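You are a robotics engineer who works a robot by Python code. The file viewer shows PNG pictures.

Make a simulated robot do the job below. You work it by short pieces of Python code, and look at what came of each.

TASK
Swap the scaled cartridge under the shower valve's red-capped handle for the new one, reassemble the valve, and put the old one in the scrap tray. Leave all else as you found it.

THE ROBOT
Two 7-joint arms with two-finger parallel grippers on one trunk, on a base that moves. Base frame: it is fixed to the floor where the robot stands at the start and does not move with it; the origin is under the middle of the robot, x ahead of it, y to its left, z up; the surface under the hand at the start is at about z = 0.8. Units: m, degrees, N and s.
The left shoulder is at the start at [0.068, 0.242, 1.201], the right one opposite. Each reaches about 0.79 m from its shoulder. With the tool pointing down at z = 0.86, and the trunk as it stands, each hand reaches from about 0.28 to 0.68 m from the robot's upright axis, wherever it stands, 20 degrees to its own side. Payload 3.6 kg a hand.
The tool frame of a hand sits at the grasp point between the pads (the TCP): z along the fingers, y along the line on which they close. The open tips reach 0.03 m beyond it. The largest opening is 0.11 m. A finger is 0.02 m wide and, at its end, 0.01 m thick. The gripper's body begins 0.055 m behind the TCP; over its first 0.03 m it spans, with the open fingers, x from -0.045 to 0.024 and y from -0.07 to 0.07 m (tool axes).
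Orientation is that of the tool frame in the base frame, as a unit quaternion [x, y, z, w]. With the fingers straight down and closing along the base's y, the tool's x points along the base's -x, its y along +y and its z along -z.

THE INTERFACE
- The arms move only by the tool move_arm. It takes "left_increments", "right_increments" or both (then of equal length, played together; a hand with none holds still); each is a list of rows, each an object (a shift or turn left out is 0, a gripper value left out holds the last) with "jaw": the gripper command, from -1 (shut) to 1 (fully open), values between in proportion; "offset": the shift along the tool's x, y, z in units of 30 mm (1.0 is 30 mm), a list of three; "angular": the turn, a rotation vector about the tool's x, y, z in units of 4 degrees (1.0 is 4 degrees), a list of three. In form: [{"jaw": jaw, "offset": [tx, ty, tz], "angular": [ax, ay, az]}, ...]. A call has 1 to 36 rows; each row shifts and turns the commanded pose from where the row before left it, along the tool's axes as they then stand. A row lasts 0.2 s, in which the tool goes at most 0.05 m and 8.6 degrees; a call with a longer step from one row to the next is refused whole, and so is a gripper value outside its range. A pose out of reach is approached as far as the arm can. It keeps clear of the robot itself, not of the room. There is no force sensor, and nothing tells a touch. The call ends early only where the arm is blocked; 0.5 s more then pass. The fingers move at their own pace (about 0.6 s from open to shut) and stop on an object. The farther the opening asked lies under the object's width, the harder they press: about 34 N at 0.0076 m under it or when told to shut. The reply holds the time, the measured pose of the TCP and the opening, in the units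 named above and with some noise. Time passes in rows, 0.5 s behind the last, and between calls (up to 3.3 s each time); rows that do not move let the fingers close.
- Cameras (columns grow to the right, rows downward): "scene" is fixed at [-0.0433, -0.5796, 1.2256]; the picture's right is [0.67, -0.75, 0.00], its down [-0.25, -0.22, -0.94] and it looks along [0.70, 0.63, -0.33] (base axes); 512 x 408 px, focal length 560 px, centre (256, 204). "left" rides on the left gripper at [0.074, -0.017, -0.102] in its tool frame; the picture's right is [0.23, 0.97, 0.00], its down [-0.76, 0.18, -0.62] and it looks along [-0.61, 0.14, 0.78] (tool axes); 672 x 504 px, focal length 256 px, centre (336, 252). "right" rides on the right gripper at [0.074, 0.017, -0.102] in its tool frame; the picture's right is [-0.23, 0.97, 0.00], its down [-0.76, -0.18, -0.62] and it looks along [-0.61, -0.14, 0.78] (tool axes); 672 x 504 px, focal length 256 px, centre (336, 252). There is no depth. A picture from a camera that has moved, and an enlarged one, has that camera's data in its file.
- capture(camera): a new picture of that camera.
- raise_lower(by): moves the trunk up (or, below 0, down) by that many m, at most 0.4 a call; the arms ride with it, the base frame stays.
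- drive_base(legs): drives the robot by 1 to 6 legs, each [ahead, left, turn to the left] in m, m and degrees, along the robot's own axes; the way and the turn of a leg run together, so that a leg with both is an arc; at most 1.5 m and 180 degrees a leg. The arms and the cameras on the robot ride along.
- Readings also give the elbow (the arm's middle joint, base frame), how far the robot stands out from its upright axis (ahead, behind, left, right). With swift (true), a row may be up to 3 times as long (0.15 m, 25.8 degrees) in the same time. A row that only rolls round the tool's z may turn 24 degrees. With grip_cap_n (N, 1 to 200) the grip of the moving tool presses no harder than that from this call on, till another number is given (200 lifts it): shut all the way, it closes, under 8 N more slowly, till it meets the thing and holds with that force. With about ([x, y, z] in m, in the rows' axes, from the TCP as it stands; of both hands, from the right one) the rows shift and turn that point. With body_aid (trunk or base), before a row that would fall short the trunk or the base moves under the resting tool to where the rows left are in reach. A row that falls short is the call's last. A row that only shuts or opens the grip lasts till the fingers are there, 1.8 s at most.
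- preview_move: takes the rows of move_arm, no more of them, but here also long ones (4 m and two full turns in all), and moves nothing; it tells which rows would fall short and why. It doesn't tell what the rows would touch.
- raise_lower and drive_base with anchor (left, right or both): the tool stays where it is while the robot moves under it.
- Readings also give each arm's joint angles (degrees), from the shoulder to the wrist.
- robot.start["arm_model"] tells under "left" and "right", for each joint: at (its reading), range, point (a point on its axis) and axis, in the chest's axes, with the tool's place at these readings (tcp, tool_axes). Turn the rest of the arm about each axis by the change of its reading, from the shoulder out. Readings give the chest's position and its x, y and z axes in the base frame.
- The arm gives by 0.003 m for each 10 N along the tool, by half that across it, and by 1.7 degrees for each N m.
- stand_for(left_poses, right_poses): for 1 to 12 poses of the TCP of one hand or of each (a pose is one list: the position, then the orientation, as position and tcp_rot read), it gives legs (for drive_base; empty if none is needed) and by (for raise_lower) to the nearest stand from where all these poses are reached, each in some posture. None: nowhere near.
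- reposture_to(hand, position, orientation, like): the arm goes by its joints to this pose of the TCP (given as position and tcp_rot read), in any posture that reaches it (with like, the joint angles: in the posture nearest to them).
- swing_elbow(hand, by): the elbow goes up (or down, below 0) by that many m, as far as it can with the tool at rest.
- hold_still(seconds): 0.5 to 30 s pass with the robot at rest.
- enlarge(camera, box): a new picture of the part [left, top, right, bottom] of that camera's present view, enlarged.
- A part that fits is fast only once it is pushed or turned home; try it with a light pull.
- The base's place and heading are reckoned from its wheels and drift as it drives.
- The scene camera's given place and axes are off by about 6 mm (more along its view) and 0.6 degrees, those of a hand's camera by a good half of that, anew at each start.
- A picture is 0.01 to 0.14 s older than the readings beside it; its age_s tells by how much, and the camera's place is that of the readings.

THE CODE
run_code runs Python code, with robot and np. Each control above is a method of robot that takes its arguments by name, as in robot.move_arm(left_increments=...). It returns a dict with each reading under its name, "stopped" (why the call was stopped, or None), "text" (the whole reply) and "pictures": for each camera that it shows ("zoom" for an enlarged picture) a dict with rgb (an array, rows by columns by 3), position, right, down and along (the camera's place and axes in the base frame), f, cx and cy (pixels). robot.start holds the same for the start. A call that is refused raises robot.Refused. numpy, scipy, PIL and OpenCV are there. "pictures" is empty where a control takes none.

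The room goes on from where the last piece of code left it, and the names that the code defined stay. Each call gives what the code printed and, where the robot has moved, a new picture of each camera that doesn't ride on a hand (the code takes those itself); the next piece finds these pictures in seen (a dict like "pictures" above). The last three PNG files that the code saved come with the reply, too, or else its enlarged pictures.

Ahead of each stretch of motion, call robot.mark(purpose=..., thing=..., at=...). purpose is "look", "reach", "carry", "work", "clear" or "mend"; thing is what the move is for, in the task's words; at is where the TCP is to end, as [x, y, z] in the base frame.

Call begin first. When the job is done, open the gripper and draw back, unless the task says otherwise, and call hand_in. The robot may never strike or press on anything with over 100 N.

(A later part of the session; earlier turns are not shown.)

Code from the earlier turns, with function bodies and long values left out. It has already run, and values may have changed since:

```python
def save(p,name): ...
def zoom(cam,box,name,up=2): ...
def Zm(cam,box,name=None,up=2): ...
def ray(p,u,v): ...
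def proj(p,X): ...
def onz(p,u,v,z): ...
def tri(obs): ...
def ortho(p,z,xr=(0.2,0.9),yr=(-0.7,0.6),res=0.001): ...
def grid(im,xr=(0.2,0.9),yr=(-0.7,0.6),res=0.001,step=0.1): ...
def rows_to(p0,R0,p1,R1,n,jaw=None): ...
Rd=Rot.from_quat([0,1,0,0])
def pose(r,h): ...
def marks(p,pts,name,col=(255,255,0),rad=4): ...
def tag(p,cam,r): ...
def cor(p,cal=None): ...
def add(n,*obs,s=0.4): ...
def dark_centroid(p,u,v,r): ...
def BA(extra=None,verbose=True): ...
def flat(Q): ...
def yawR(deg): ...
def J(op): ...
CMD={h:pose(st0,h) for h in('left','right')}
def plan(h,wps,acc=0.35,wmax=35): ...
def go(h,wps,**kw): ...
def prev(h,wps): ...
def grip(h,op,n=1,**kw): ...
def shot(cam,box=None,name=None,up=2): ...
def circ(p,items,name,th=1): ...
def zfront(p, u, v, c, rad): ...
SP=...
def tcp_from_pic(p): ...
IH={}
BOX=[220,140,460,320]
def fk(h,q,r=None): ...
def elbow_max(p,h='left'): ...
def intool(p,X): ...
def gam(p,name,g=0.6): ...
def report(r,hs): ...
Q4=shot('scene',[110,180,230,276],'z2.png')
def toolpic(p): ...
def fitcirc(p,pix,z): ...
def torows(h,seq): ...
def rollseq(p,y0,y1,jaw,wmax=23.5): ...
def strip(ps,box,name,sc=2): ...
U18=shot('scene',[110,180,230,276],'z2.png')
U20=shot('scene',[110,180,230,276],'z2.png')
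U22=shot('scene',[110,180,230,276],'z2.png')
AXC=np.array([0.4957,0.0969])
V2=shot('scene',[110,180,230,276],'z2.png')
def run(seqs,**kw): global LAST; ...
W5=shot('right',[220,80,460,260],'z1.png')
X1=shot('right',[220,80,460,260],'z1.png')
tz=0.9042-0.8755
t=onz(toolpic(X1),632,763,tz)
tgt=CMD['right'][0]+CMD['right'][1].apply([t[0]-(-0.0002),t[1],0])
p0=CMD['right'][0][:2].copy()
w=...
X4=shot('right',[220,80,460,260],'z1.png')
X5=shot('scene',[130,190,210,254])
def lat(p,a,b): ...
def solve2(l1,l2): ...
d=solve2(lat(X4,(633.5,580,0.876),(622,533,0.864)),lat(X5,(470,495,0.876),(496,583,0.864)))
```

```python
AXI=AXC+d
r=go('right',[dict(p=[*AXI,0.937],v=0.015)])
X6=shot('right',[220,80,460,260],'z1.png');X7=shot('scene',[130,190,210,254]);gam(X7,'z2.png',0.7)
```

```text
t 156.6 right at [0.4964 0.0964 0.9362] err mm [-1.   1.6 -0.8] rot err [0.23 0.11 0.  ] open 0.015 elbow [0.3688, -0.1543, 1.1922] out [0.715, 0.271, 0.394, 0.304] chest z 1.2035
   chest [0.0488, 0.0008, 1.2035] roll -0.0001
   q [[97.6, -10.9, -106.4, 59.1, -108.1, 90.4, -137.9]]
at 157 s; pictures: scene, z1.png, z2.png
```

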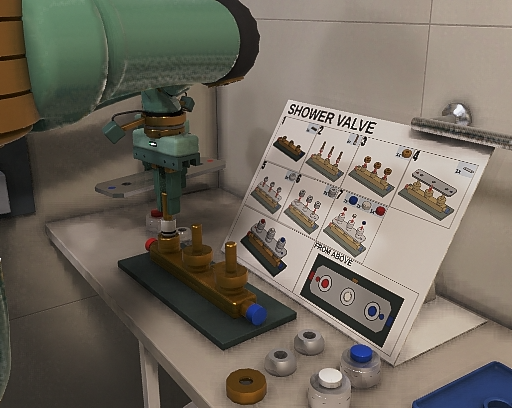

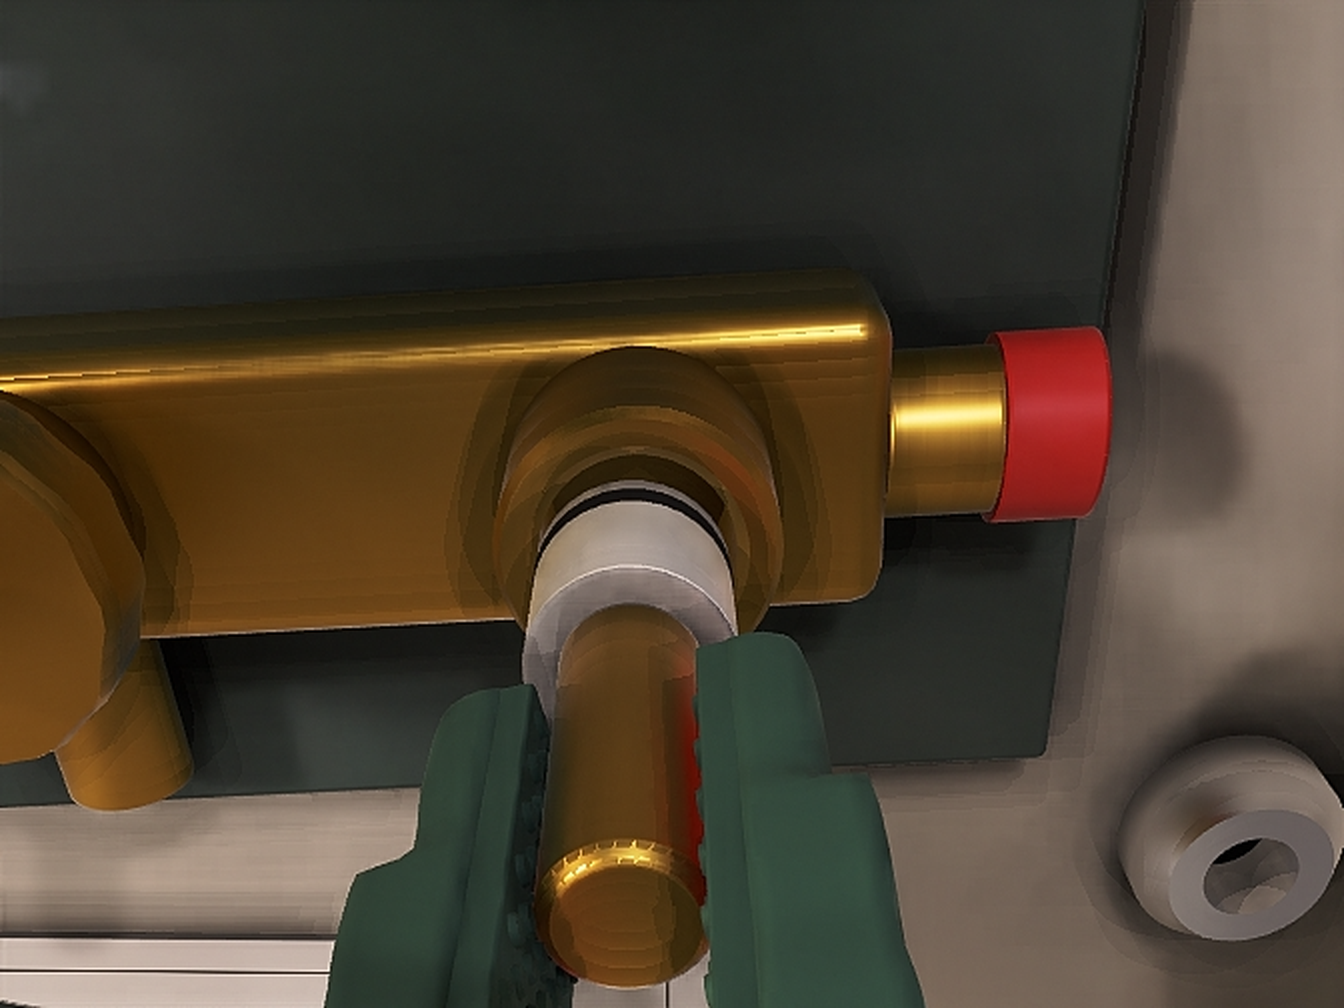

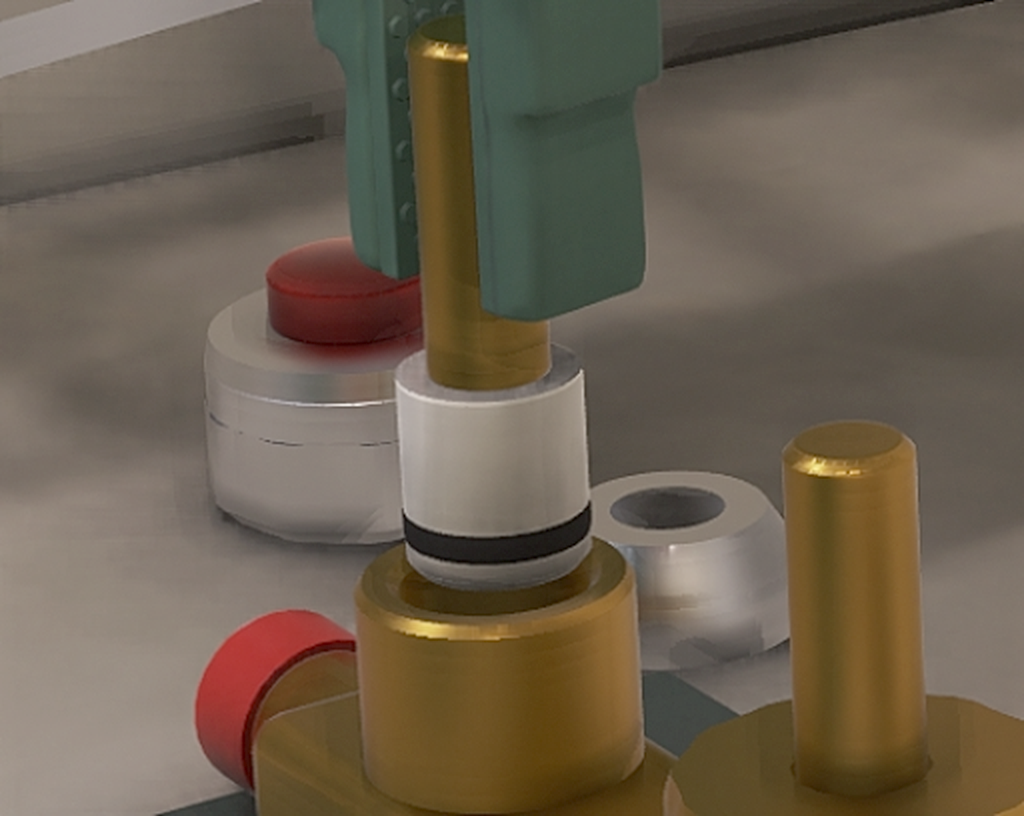

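```python
d=solve2(lat(X6,(633.5,580,0.871),(640,530,0.864)),lat(X7,(498,530,0.871),(496,583,0.864)))
AXI=AXI+d*0.8
robot.mark(purpose='work',thing='new cartridge',at=[*map(float,AXI),0.908])
r=go('right',[dict(p=[*AXI,0.931],v=0.015),dict(p=[*AXI,0.914],v=0.025),dict(p=[*AXI,0.9075],v=0.012)])
X8=shot('right',BOX,'z1.png');X9=shot('scene',[110,180,230,276],'z2.png')
```

```text
lat 0.75 0.67 full [-3.2297  1.5655] [-1.2679 -0.5189] => shift mm [-0.1981  0.8237]
t 158.6 right at [0.4962 0.0974 0.909 ] err mm [-1.1  2.   1.5] rot err [0.   0.   0.11] open 0.015 elbow [0.3649, -0.1503, 1.1745] out [0.715, 0.271, 0.394, 0.305] chest z 1.2036
   chest [0.0485, 0.0008, 1.2036] roll -0.0001
   q [[94.4, -12.0, -107.9, 56.7, -108.9, 87.9, -137.5]]
at 159 s; pictures: scene, z1.png, z2.png
```

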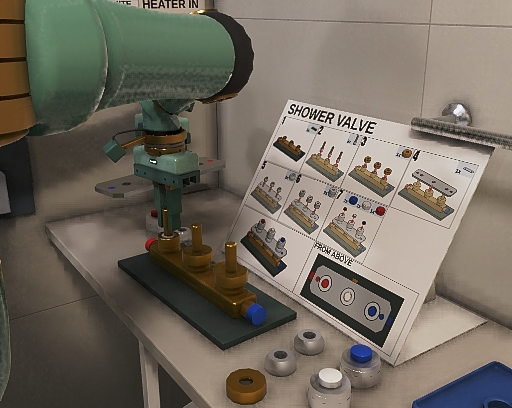

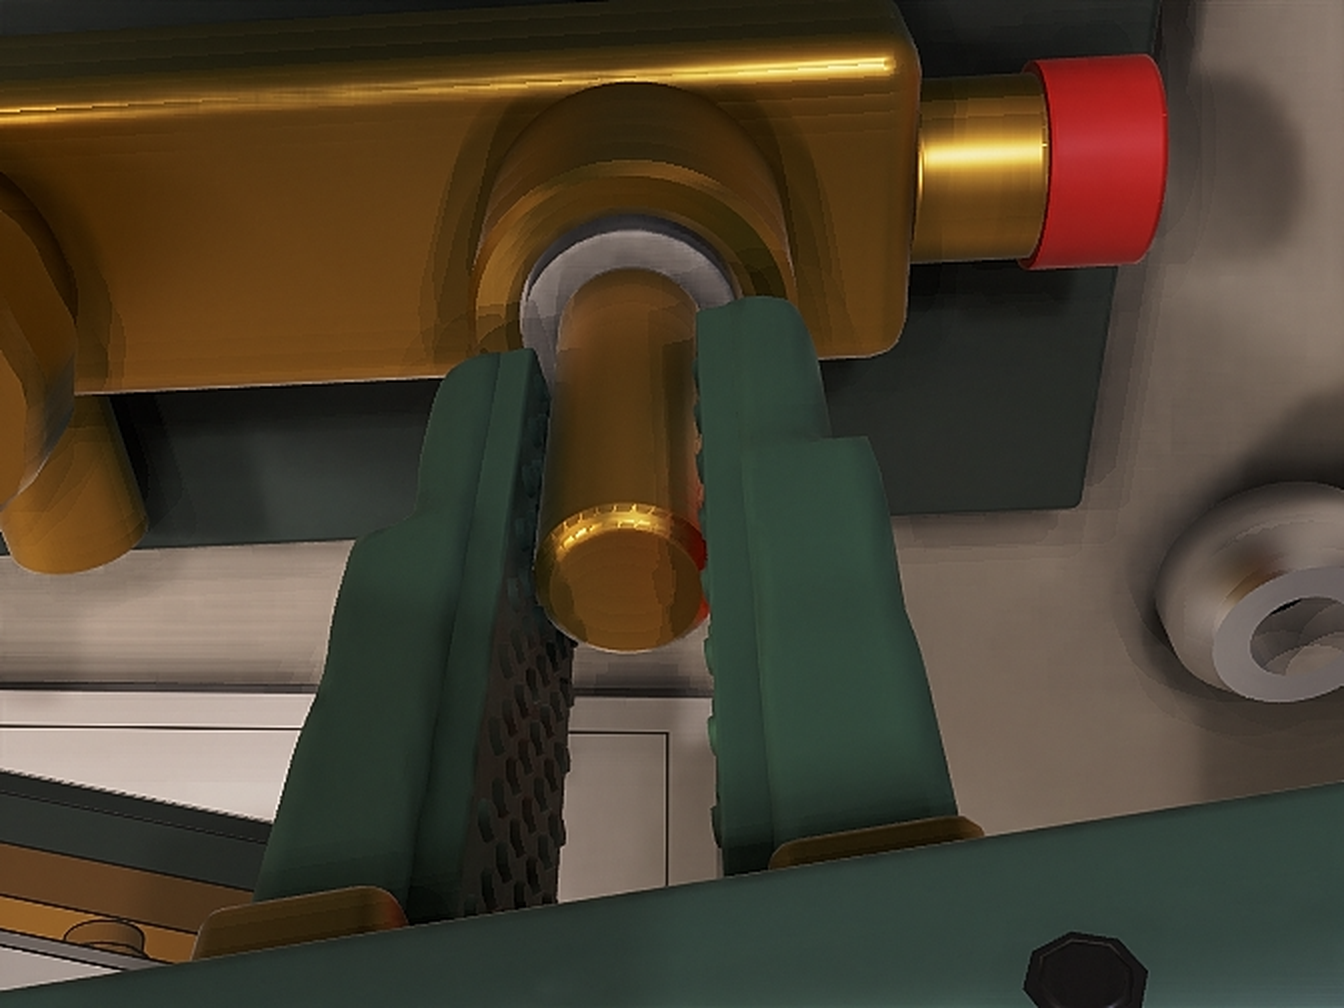

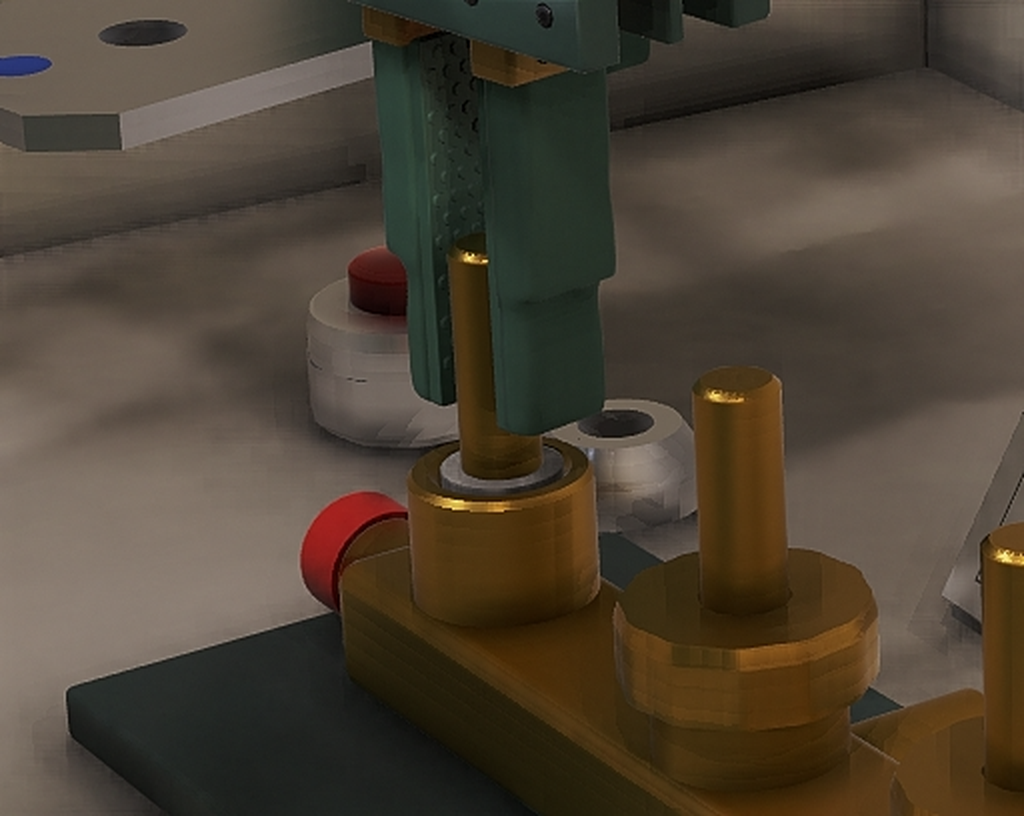

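```python
r=go('right',[dict(p=[*AXI,0.9045],v=0.012)])
X10=shot('scene',[110,180,230,276])
robot.mark(purpose='clear',thing='new cartridge',at=[*map(float,AXI),0.96])
pz=np.r_[AXI,0.9085]
r=run({'right':[(pz,Rd,-1.0),(pz,Rd,J(0.04))]})
X11=shot('scene',[110,180,230,276],'z2.png')
strip([V2,X9,X10,X11],[420,215,580,520],'z1.png')
```

```text
t 159.1 right at [0.4961 0.0973 0.9089] err mm [-1.2  1.9  4.4] rot err [ 0.   -0.11  0.11] open 0.015 elbow [0.3649, -0.1503, 1.1745] out [0.715, 0.271, 0.394, 0.305] chest z 1.2035
   chest [0.0476, 0.0002, 1.2035] roll -0.0001
   q [[94.3, -11.9, -107.9, 56.6, -108.9, 87.8, -137.6]]
t 160.1 right at [0.497  0.0975 0.9075] err mm [-0.3  2.1 -1. ] rot err [0.   0.   0.11] open 0.0403 elbow [0.3649, -0.1503, 1.1745] out [0.715, 0.271, 0.394, 0.305] chest z 1.2041
   chest [0.0483, 0.0007, 1.2041] roll -0.0001
   q [[94.3, -12.0, -107.9, 56.7, -108.9, 87.9, -137.5]]
at 160 s; pictures: scene, z2.png, z1.png
```

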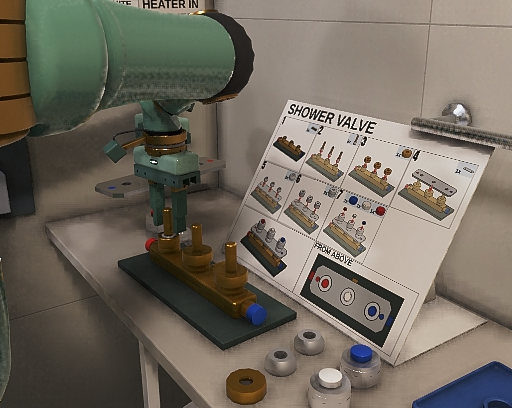

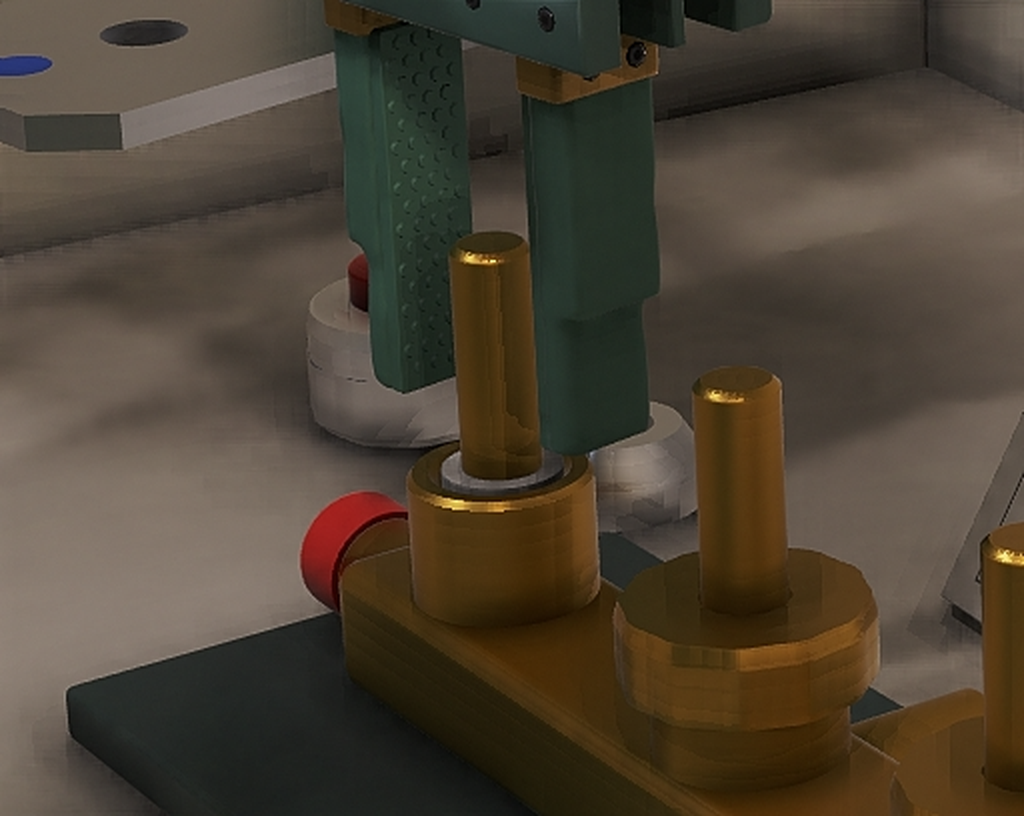

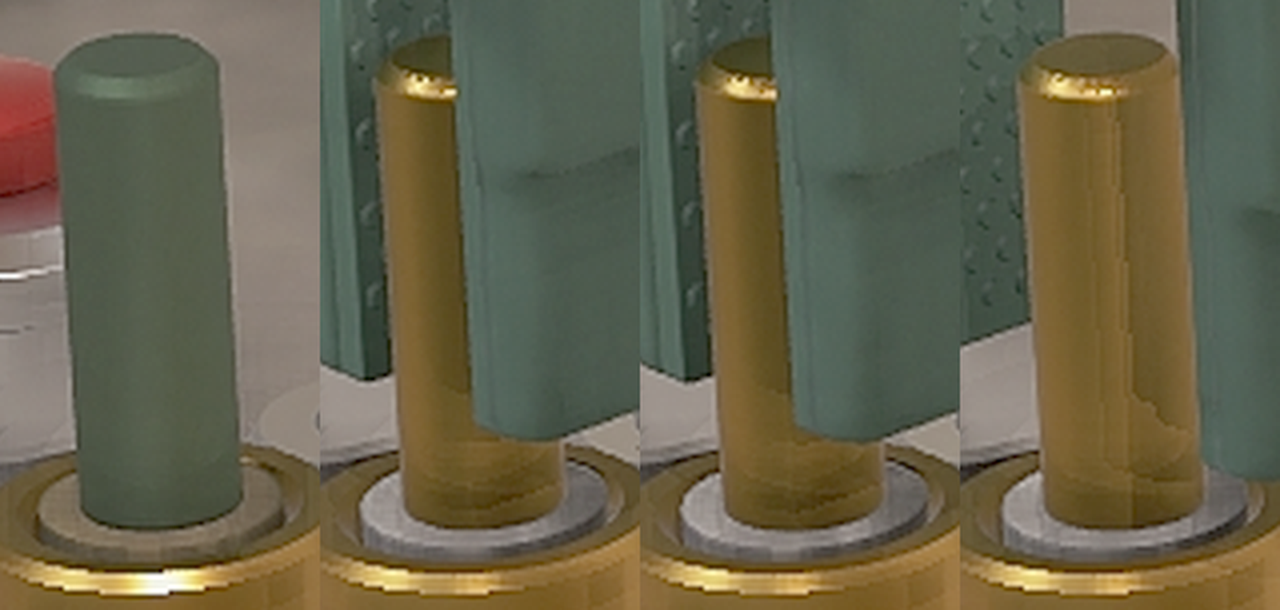

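```python
OFF=np.array([0.0003,0.0017,0]);CMD['right']=(CMD['right'][0]+OFF,CMD['right'][1]);AXI=AXI+OFF[:2];print(AXI)
robot.mark(purpose='reach',thing='nut',at=[*map(float,SP['nut']),0.8325])
w=[dict(p=[*AXI,0.945],v=0.12),dict(p=[*AXI,0.975],v=0.15,b=0.028),dict(p=[*SP['nut'],0.955],op=0.064,b=0.06),dict(p=[*SP['nut'],0.86],v=0.15),dict(p=[*SP['nut'],0.8325],v=0.06,op=0.062)]
r=go('right',w)
Y1=shot('right',BOX,'z1.png')
```

```text
[0.4976 0.0971]
t 164.6 right at [ 0.35   -0.2153  0.8311] err mm [ 0.  -0.3 -1.4] rot err [0.   0.11 0.11] open 0.0622 elbow [0.2909, -0.4605, 1.1616] out [0.715, 0.271, 0.394, 0.534] chest z 1.2024
   chest [0.0493, 0.0002, 1.2024] roll 0.0
   q [[92.0, 49.0, -121.6, 124.0, -136.1, 74.7, -118.7]]
at 165 s; pictures: scene, z1.png
```

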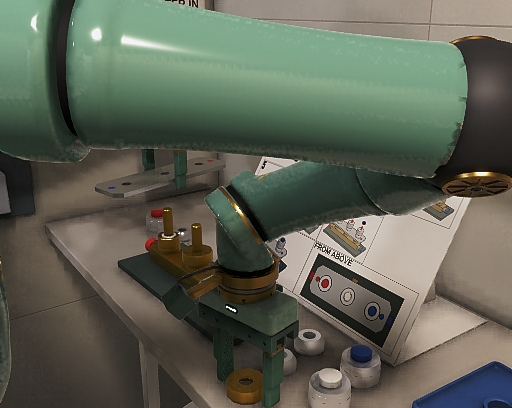

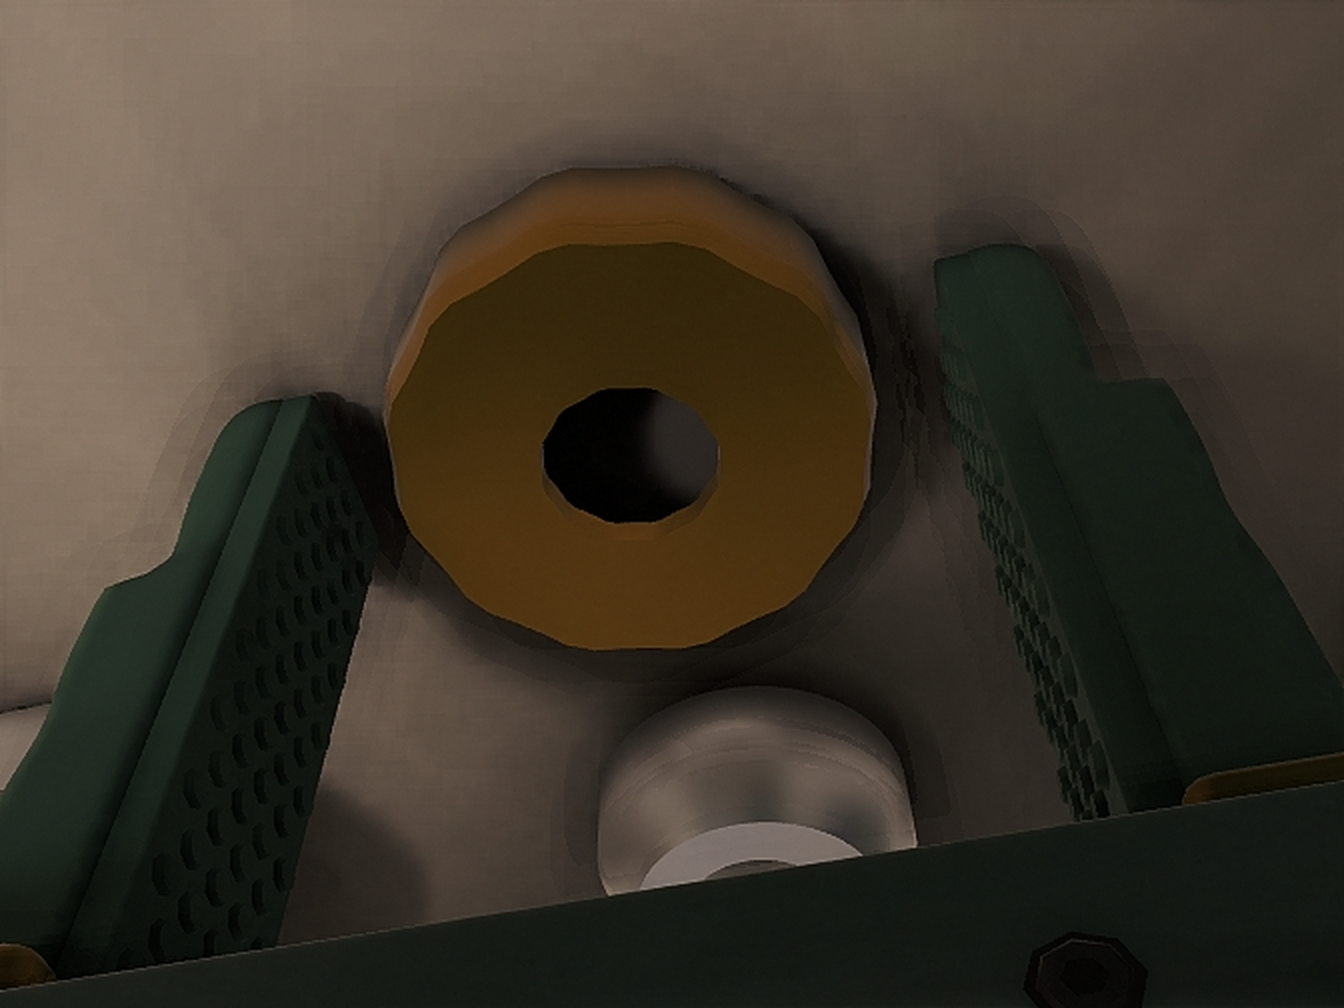

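```python
pg=np.r_[SP['nut']+[-0.0012,-0.0003],0.8328]
r=run({'right':[(pg,Rd,J(0.055)),(pg,Rd,-1.0)]})
Y2=shot('right',BOX)
AXT=np.array([0.4960,0.0968])
robot.mark(purpose='carry',thing='nut',at=[*map(float,AXT),0.892])
w=[dict(p=[*pg[:2],0.86],v=0.12),dict(p=[*pg[:2],0.965],b=0.07),dict(p=[*AXT,0.98],R=yawR(24),b=0.022),dict(p=[*AXT,0.947],v=0.06)]
prev('right',w)
r=go('right',w)
Y3=shot('right',BOX,'z1.png');Y4=shot('scene',[130,180,210,244]);gam(Y4,'z2.png',0.7)
```

```text
t 165.6 right at [ 0.348  -0.2172  0.8332] err mm [-0.8 -1.9  0.4] rot err [0.   0.23 0.  ] open 0.0463 elbow [0.2883, -0.4643, 1.1622] out [0.715, 0.271, 0.394, 0.535] chest z 1.2024
   chest [0.0493, 0.0002, 1.2024] roll 0.0001
   q [[92.1, 49.2, -121.7, 124.3, -136.1, 74.8, -118.8]]
every row is in reach
t 169.5 right at [0.4947 0.0981 0.947 ] err mm [-1.3  1.3  0. ] rot err [-0.14  0.09  0.01] open 0.0463 elbow [0.3694, -0.1523, 1.2028] out [0.715, 0.271, 0.394, 0.304] chest z 1.2024
   chest [0.0494, 0.0004, 1.2024] roll -0.0001
   q [[100.2, -11.1, -107.9, 60.2, -105.0, 90.1, -161.1]]
at 169 s; pictures: scene, z1.png, z2.png
```

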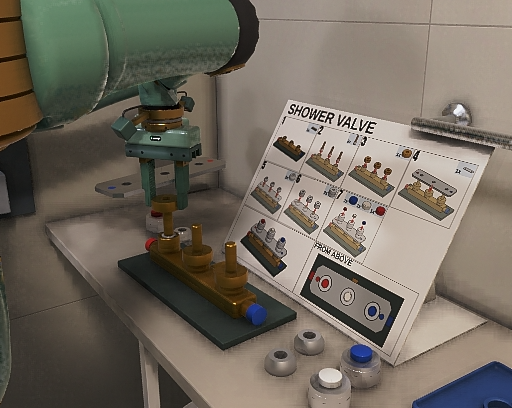

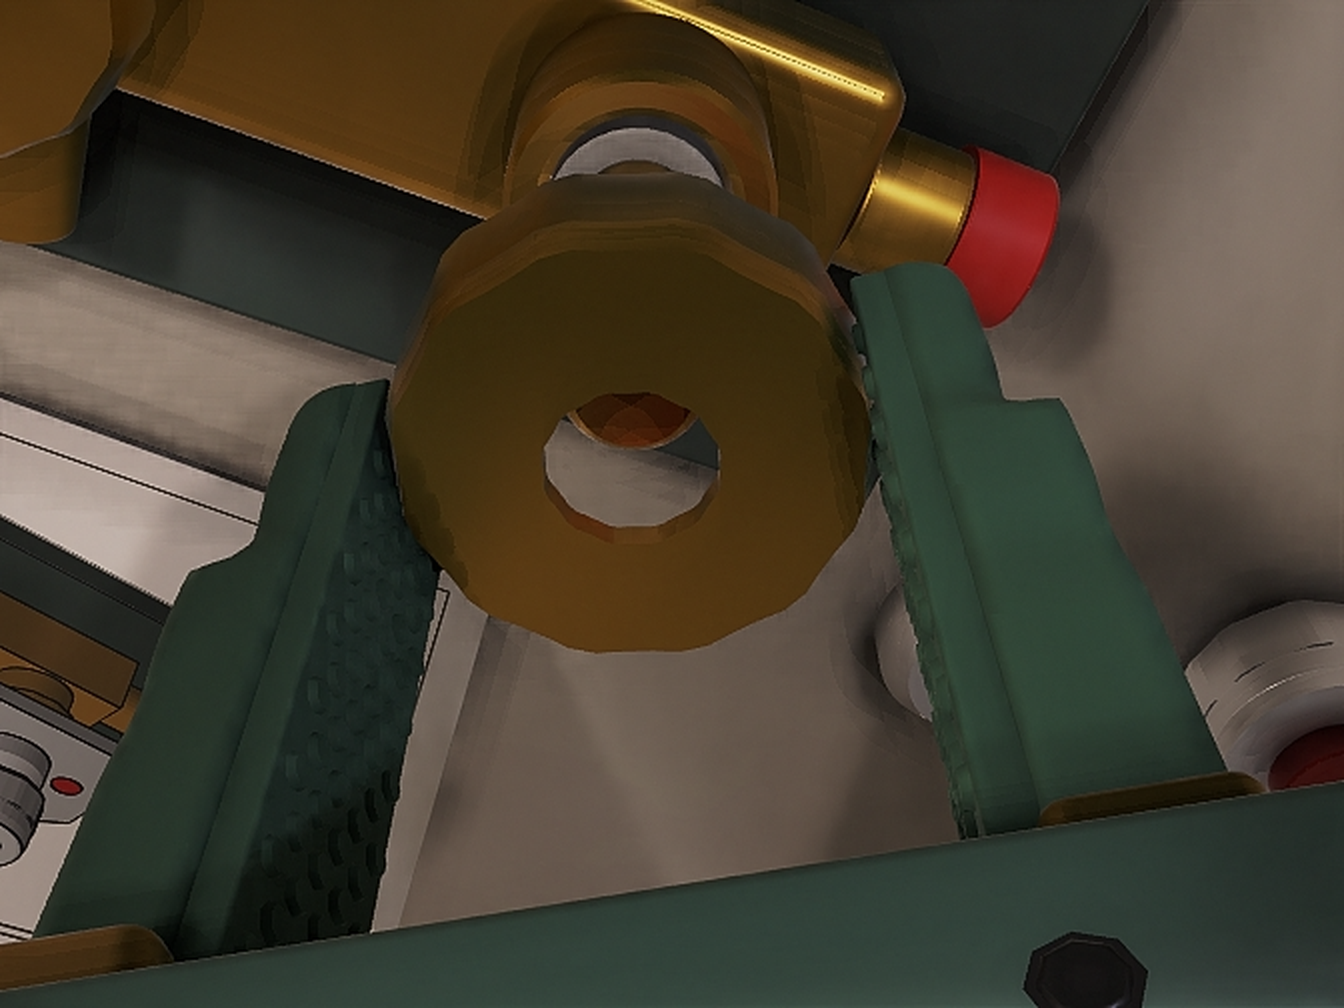

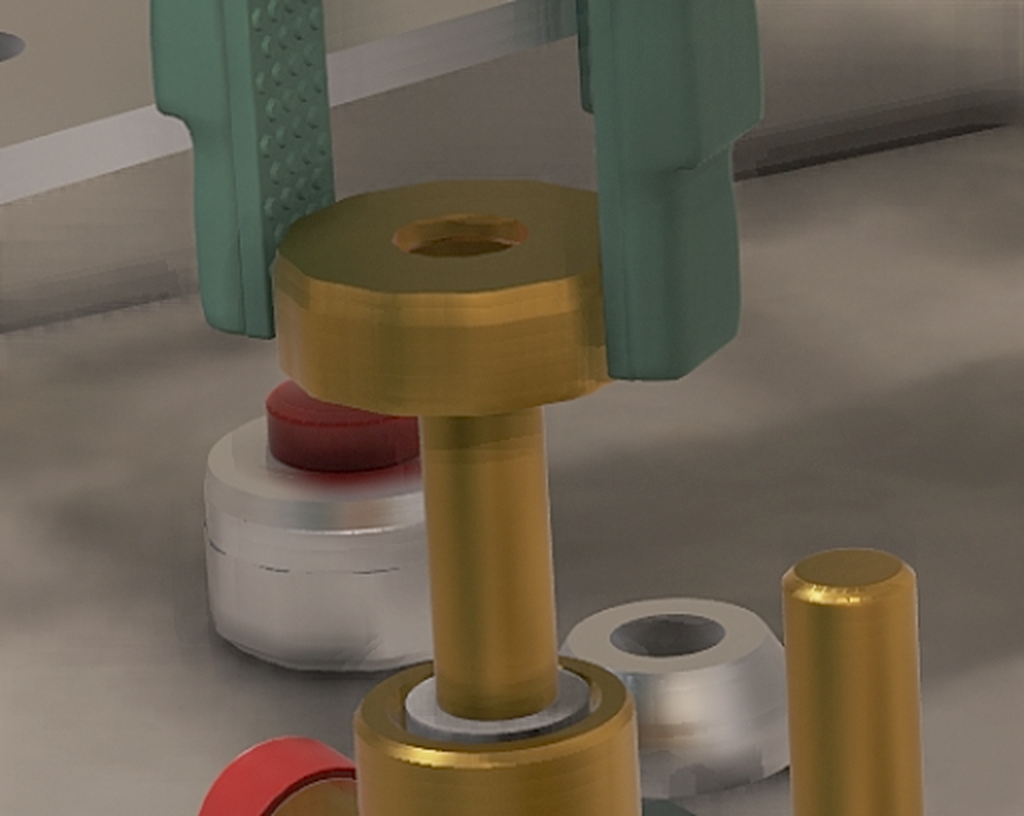

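```python
d=solve2(lat(Y3,(632,467,0.930),(632.5,383,0.910)),lat(Y4,(460.5,235,0.930),(483.5,420,0.904)))
AXT=AXT+d*0.85
r=go('right',[dict(p=[*AXT,0.938],v=0.02),dict(p=[*AXT,0.922],v=0.02),dict(p=[*AXT,0.902],v=0.04),dict(p=[*AXT,0.8965],v=0.02)])
Y5=shot('right',BOX,'z1.png');Y6=shot('scene',[110,180,230,276],'z2.png')
```

```text
lat -0.16 -1.52 full [1.9227 0.1413] [2.0638 0.143 ] => shift mm [2.0826 0.1666]
t 172.0 right at [0.496  0.098  0.8958] err mm [-1.8  1.1 -0.7] rot err [-0.16  0.2   0.01] open 0.0463 elbow [0.3646, -0.1494, 1.1701] out [0.715, 0.271, 0.394, 0.306] chest z 1.2025
   chest [0.049, 0.0005, 1.2025] roll -0.0001
   q [[94.1, -12.9, -110.4, 55.2, -106.2, 85.8, -161.5]]
at 172 s; pictures: scene, z1.png, z2.png
```

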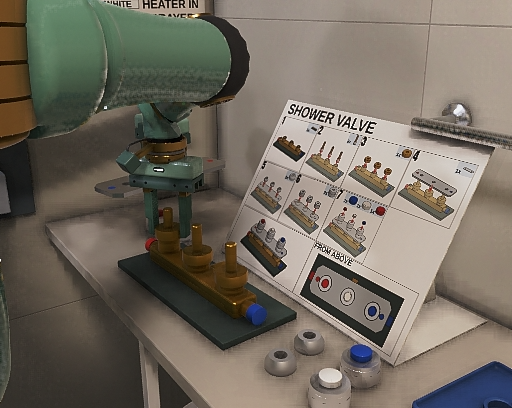

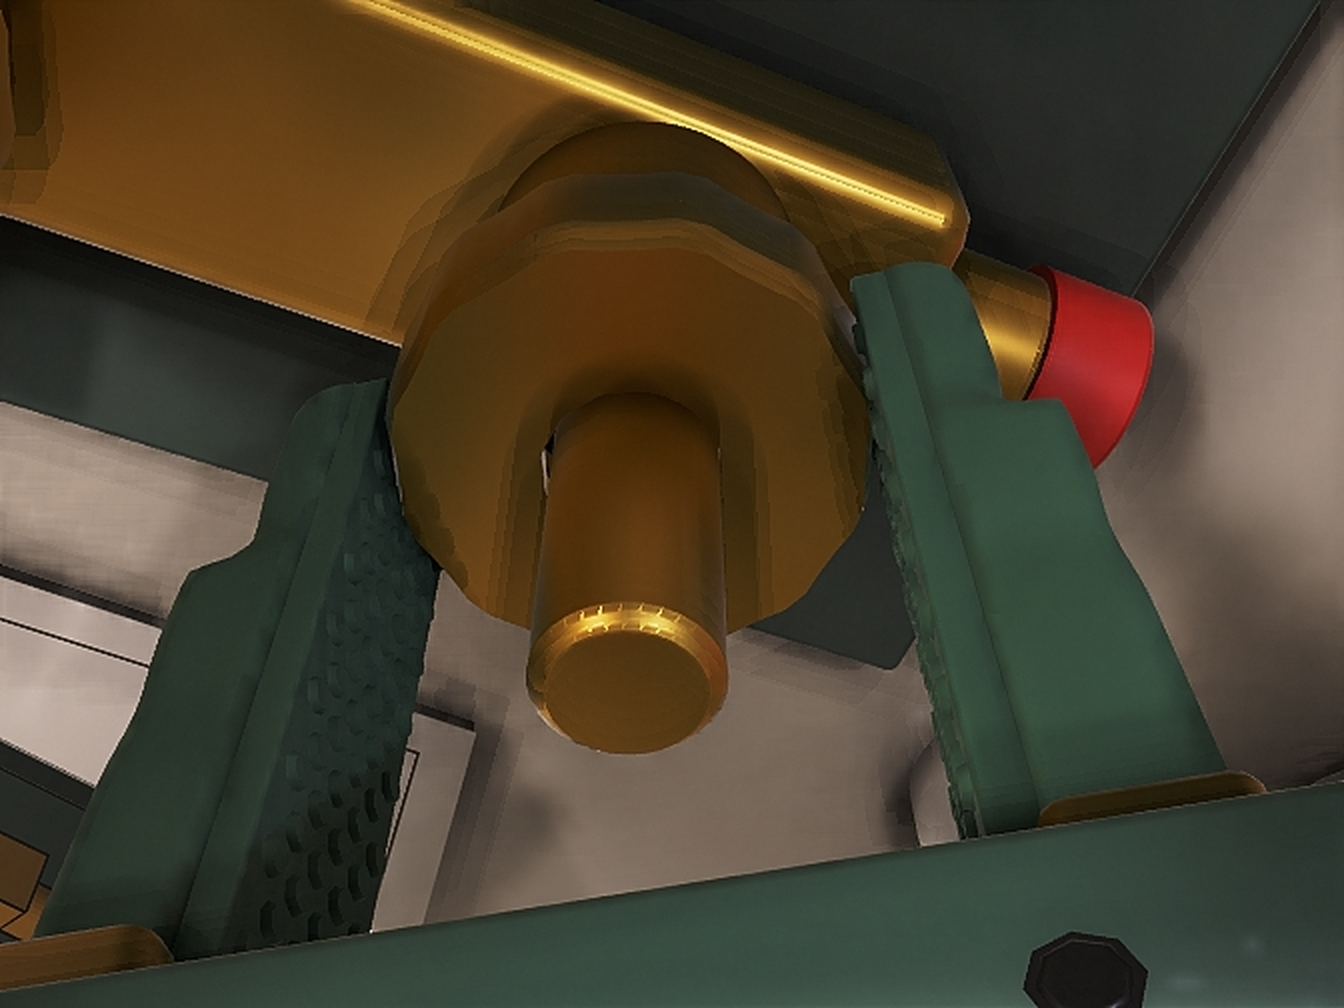

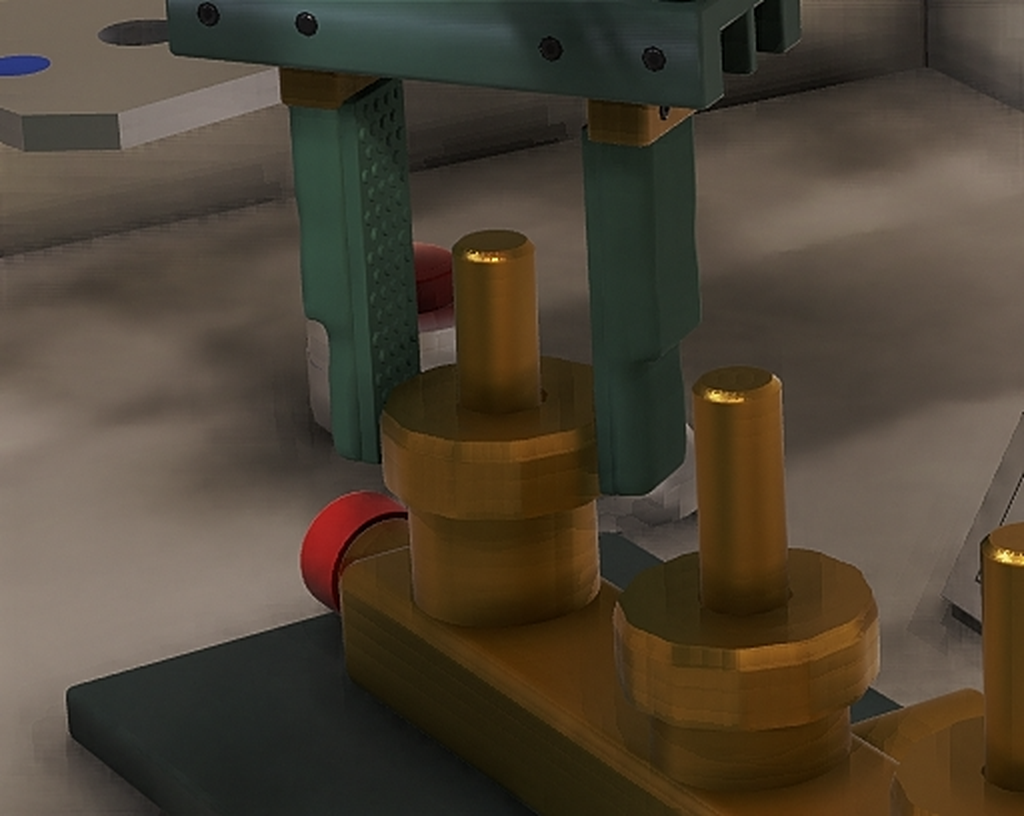

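```python
AXT=AXT+[-0.0015,0.0003];print(AXT)
robot.mark(purpose='work',thing='nut',at=[*map(float,AXT),0.889])
r=go('right',[dict(p=[*AXT,0.895],v=0.012),dict(p=[*AXT,0.889],v=0.012)])
Y7=shot('right',BOX,'z1.png');Y8=shot('scene',[110,180,230,276],'z2.png')
strip([Q4,U18,U20,U22,Y8],[440,400,550,640],'z3.png')
```

```text
[0.4963 0.0972]
t 173.0 right at [0.4954 0.0974 0.8923] err mm [-0.9  0.2  3.3] rot err [ 0.06  0.25 -0.1 ] open 0.0463 elbow [0.3613, -0.149, 1.1704] out [0.715, 0.271, 0.394, 0.306] chest z 1.203
   chest [0.0488, -0.0, 1.203] roll -0.0002
   q [[93.6, -12.9, -110.5, 55.3, -106.4, 85.2, -161.1]]
at 173 s; pictures: scene, z1.png, z2.png, z3.png
```

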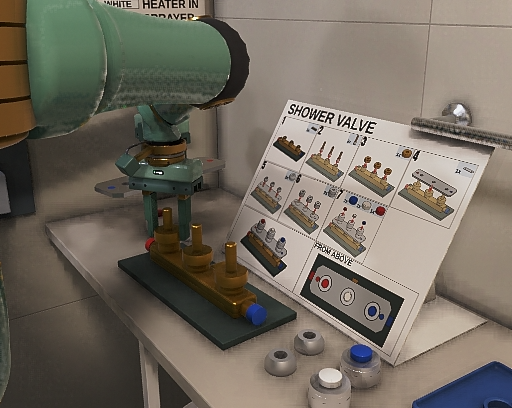

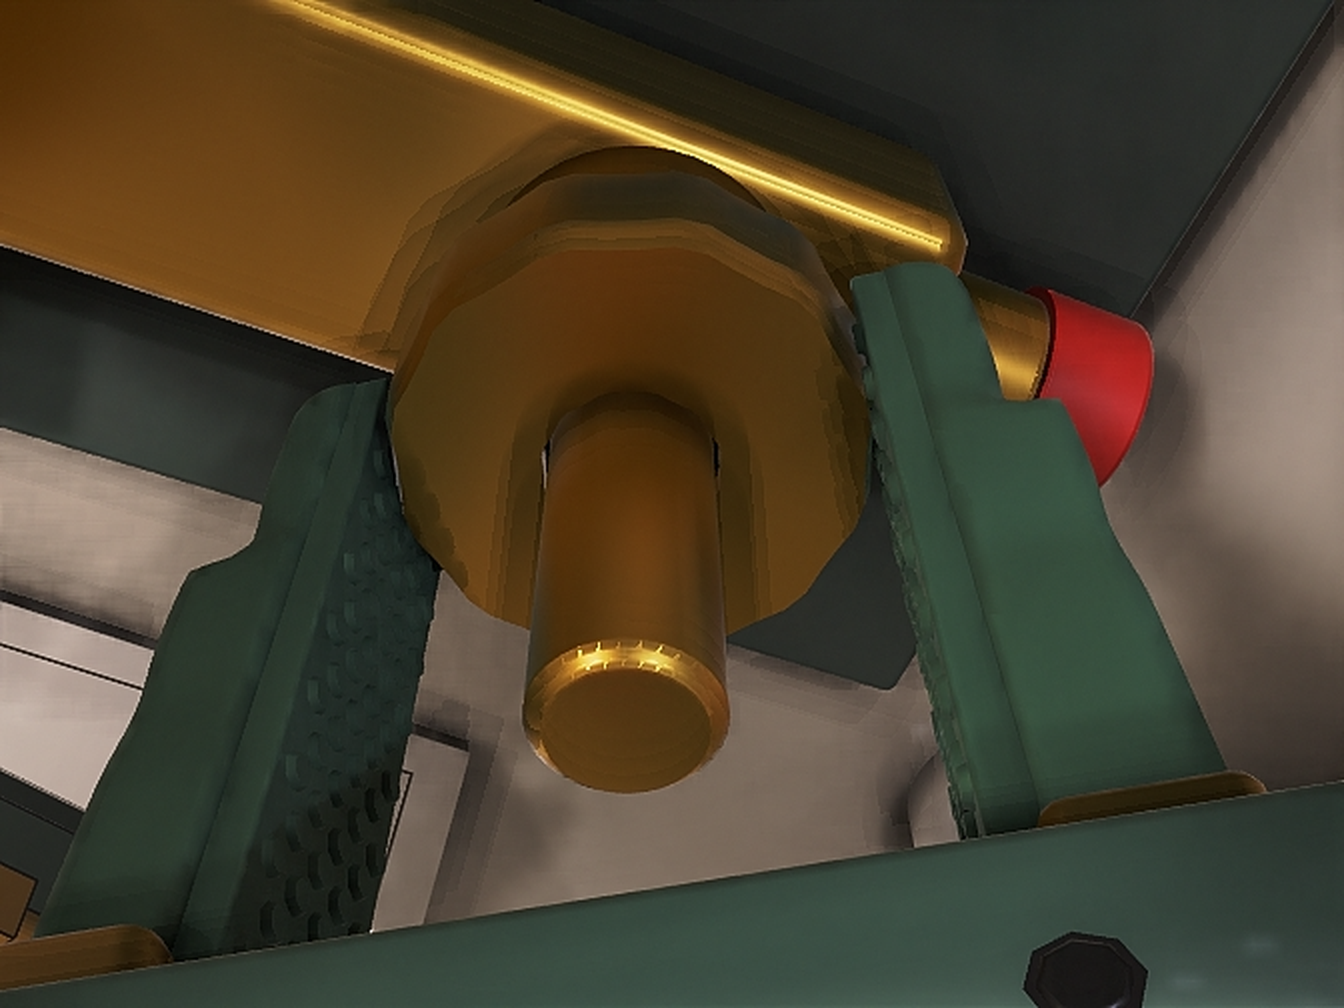

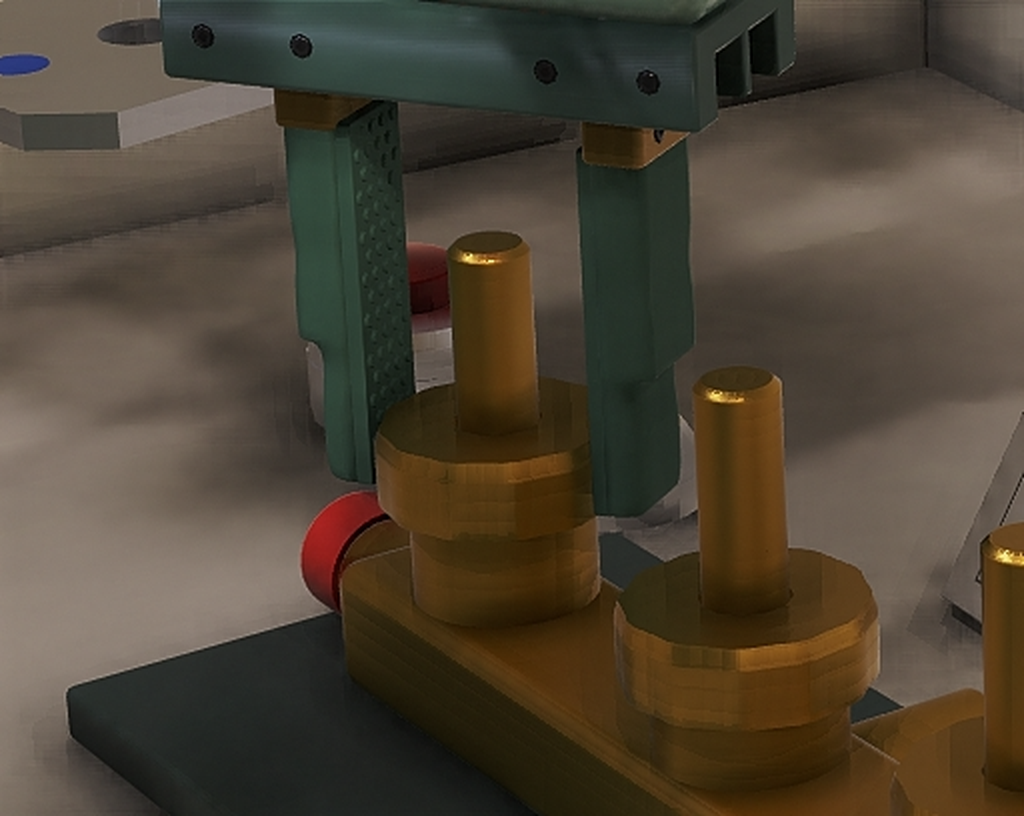

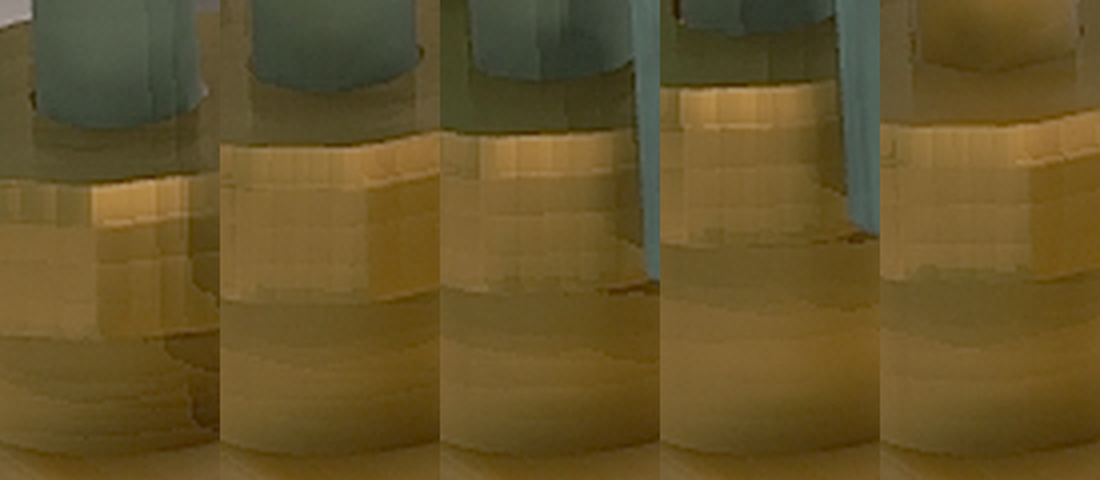

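```python
AXS=np.array([0.4955,0.0972])
pd=np.r_[AXS,0.8885]
seq=[(pd,yawR(20),-1.0)]+rollseq(pd,20,-276,-1.0,wmax=21)
robot.mark(purpose='work',thing='nut',at=[float(x) for x in pd])
r=run({'right':seq})
Y9=shot('right',BOX,'z1.png');Y10=shot('scene',[110,180,230,276],'z2.png')
strip([Q4,U18,U20,Y8,Y10],[440,400,550,640],'z3.png')
```

```text
t 176.9 right at [0.4941 0.0992 0.8898] err mm [-1.4  2.   1.3] rot err [0.09 0.08 0.25] open 0.0463 elbow [0.3561, -0.1554, 1.1114] out [0.715, 0.271, 0.395, 0.304] chest z 1.2028
   chest [0.049, 0.0002, 1.2028] roll -0.0003
   q [[80.2, -10.8, -86.7, 55.8, -140.2, 103.5, 130.1]]
at 177 s; pictures: scene, z1.png, z2.png, z3.png
```

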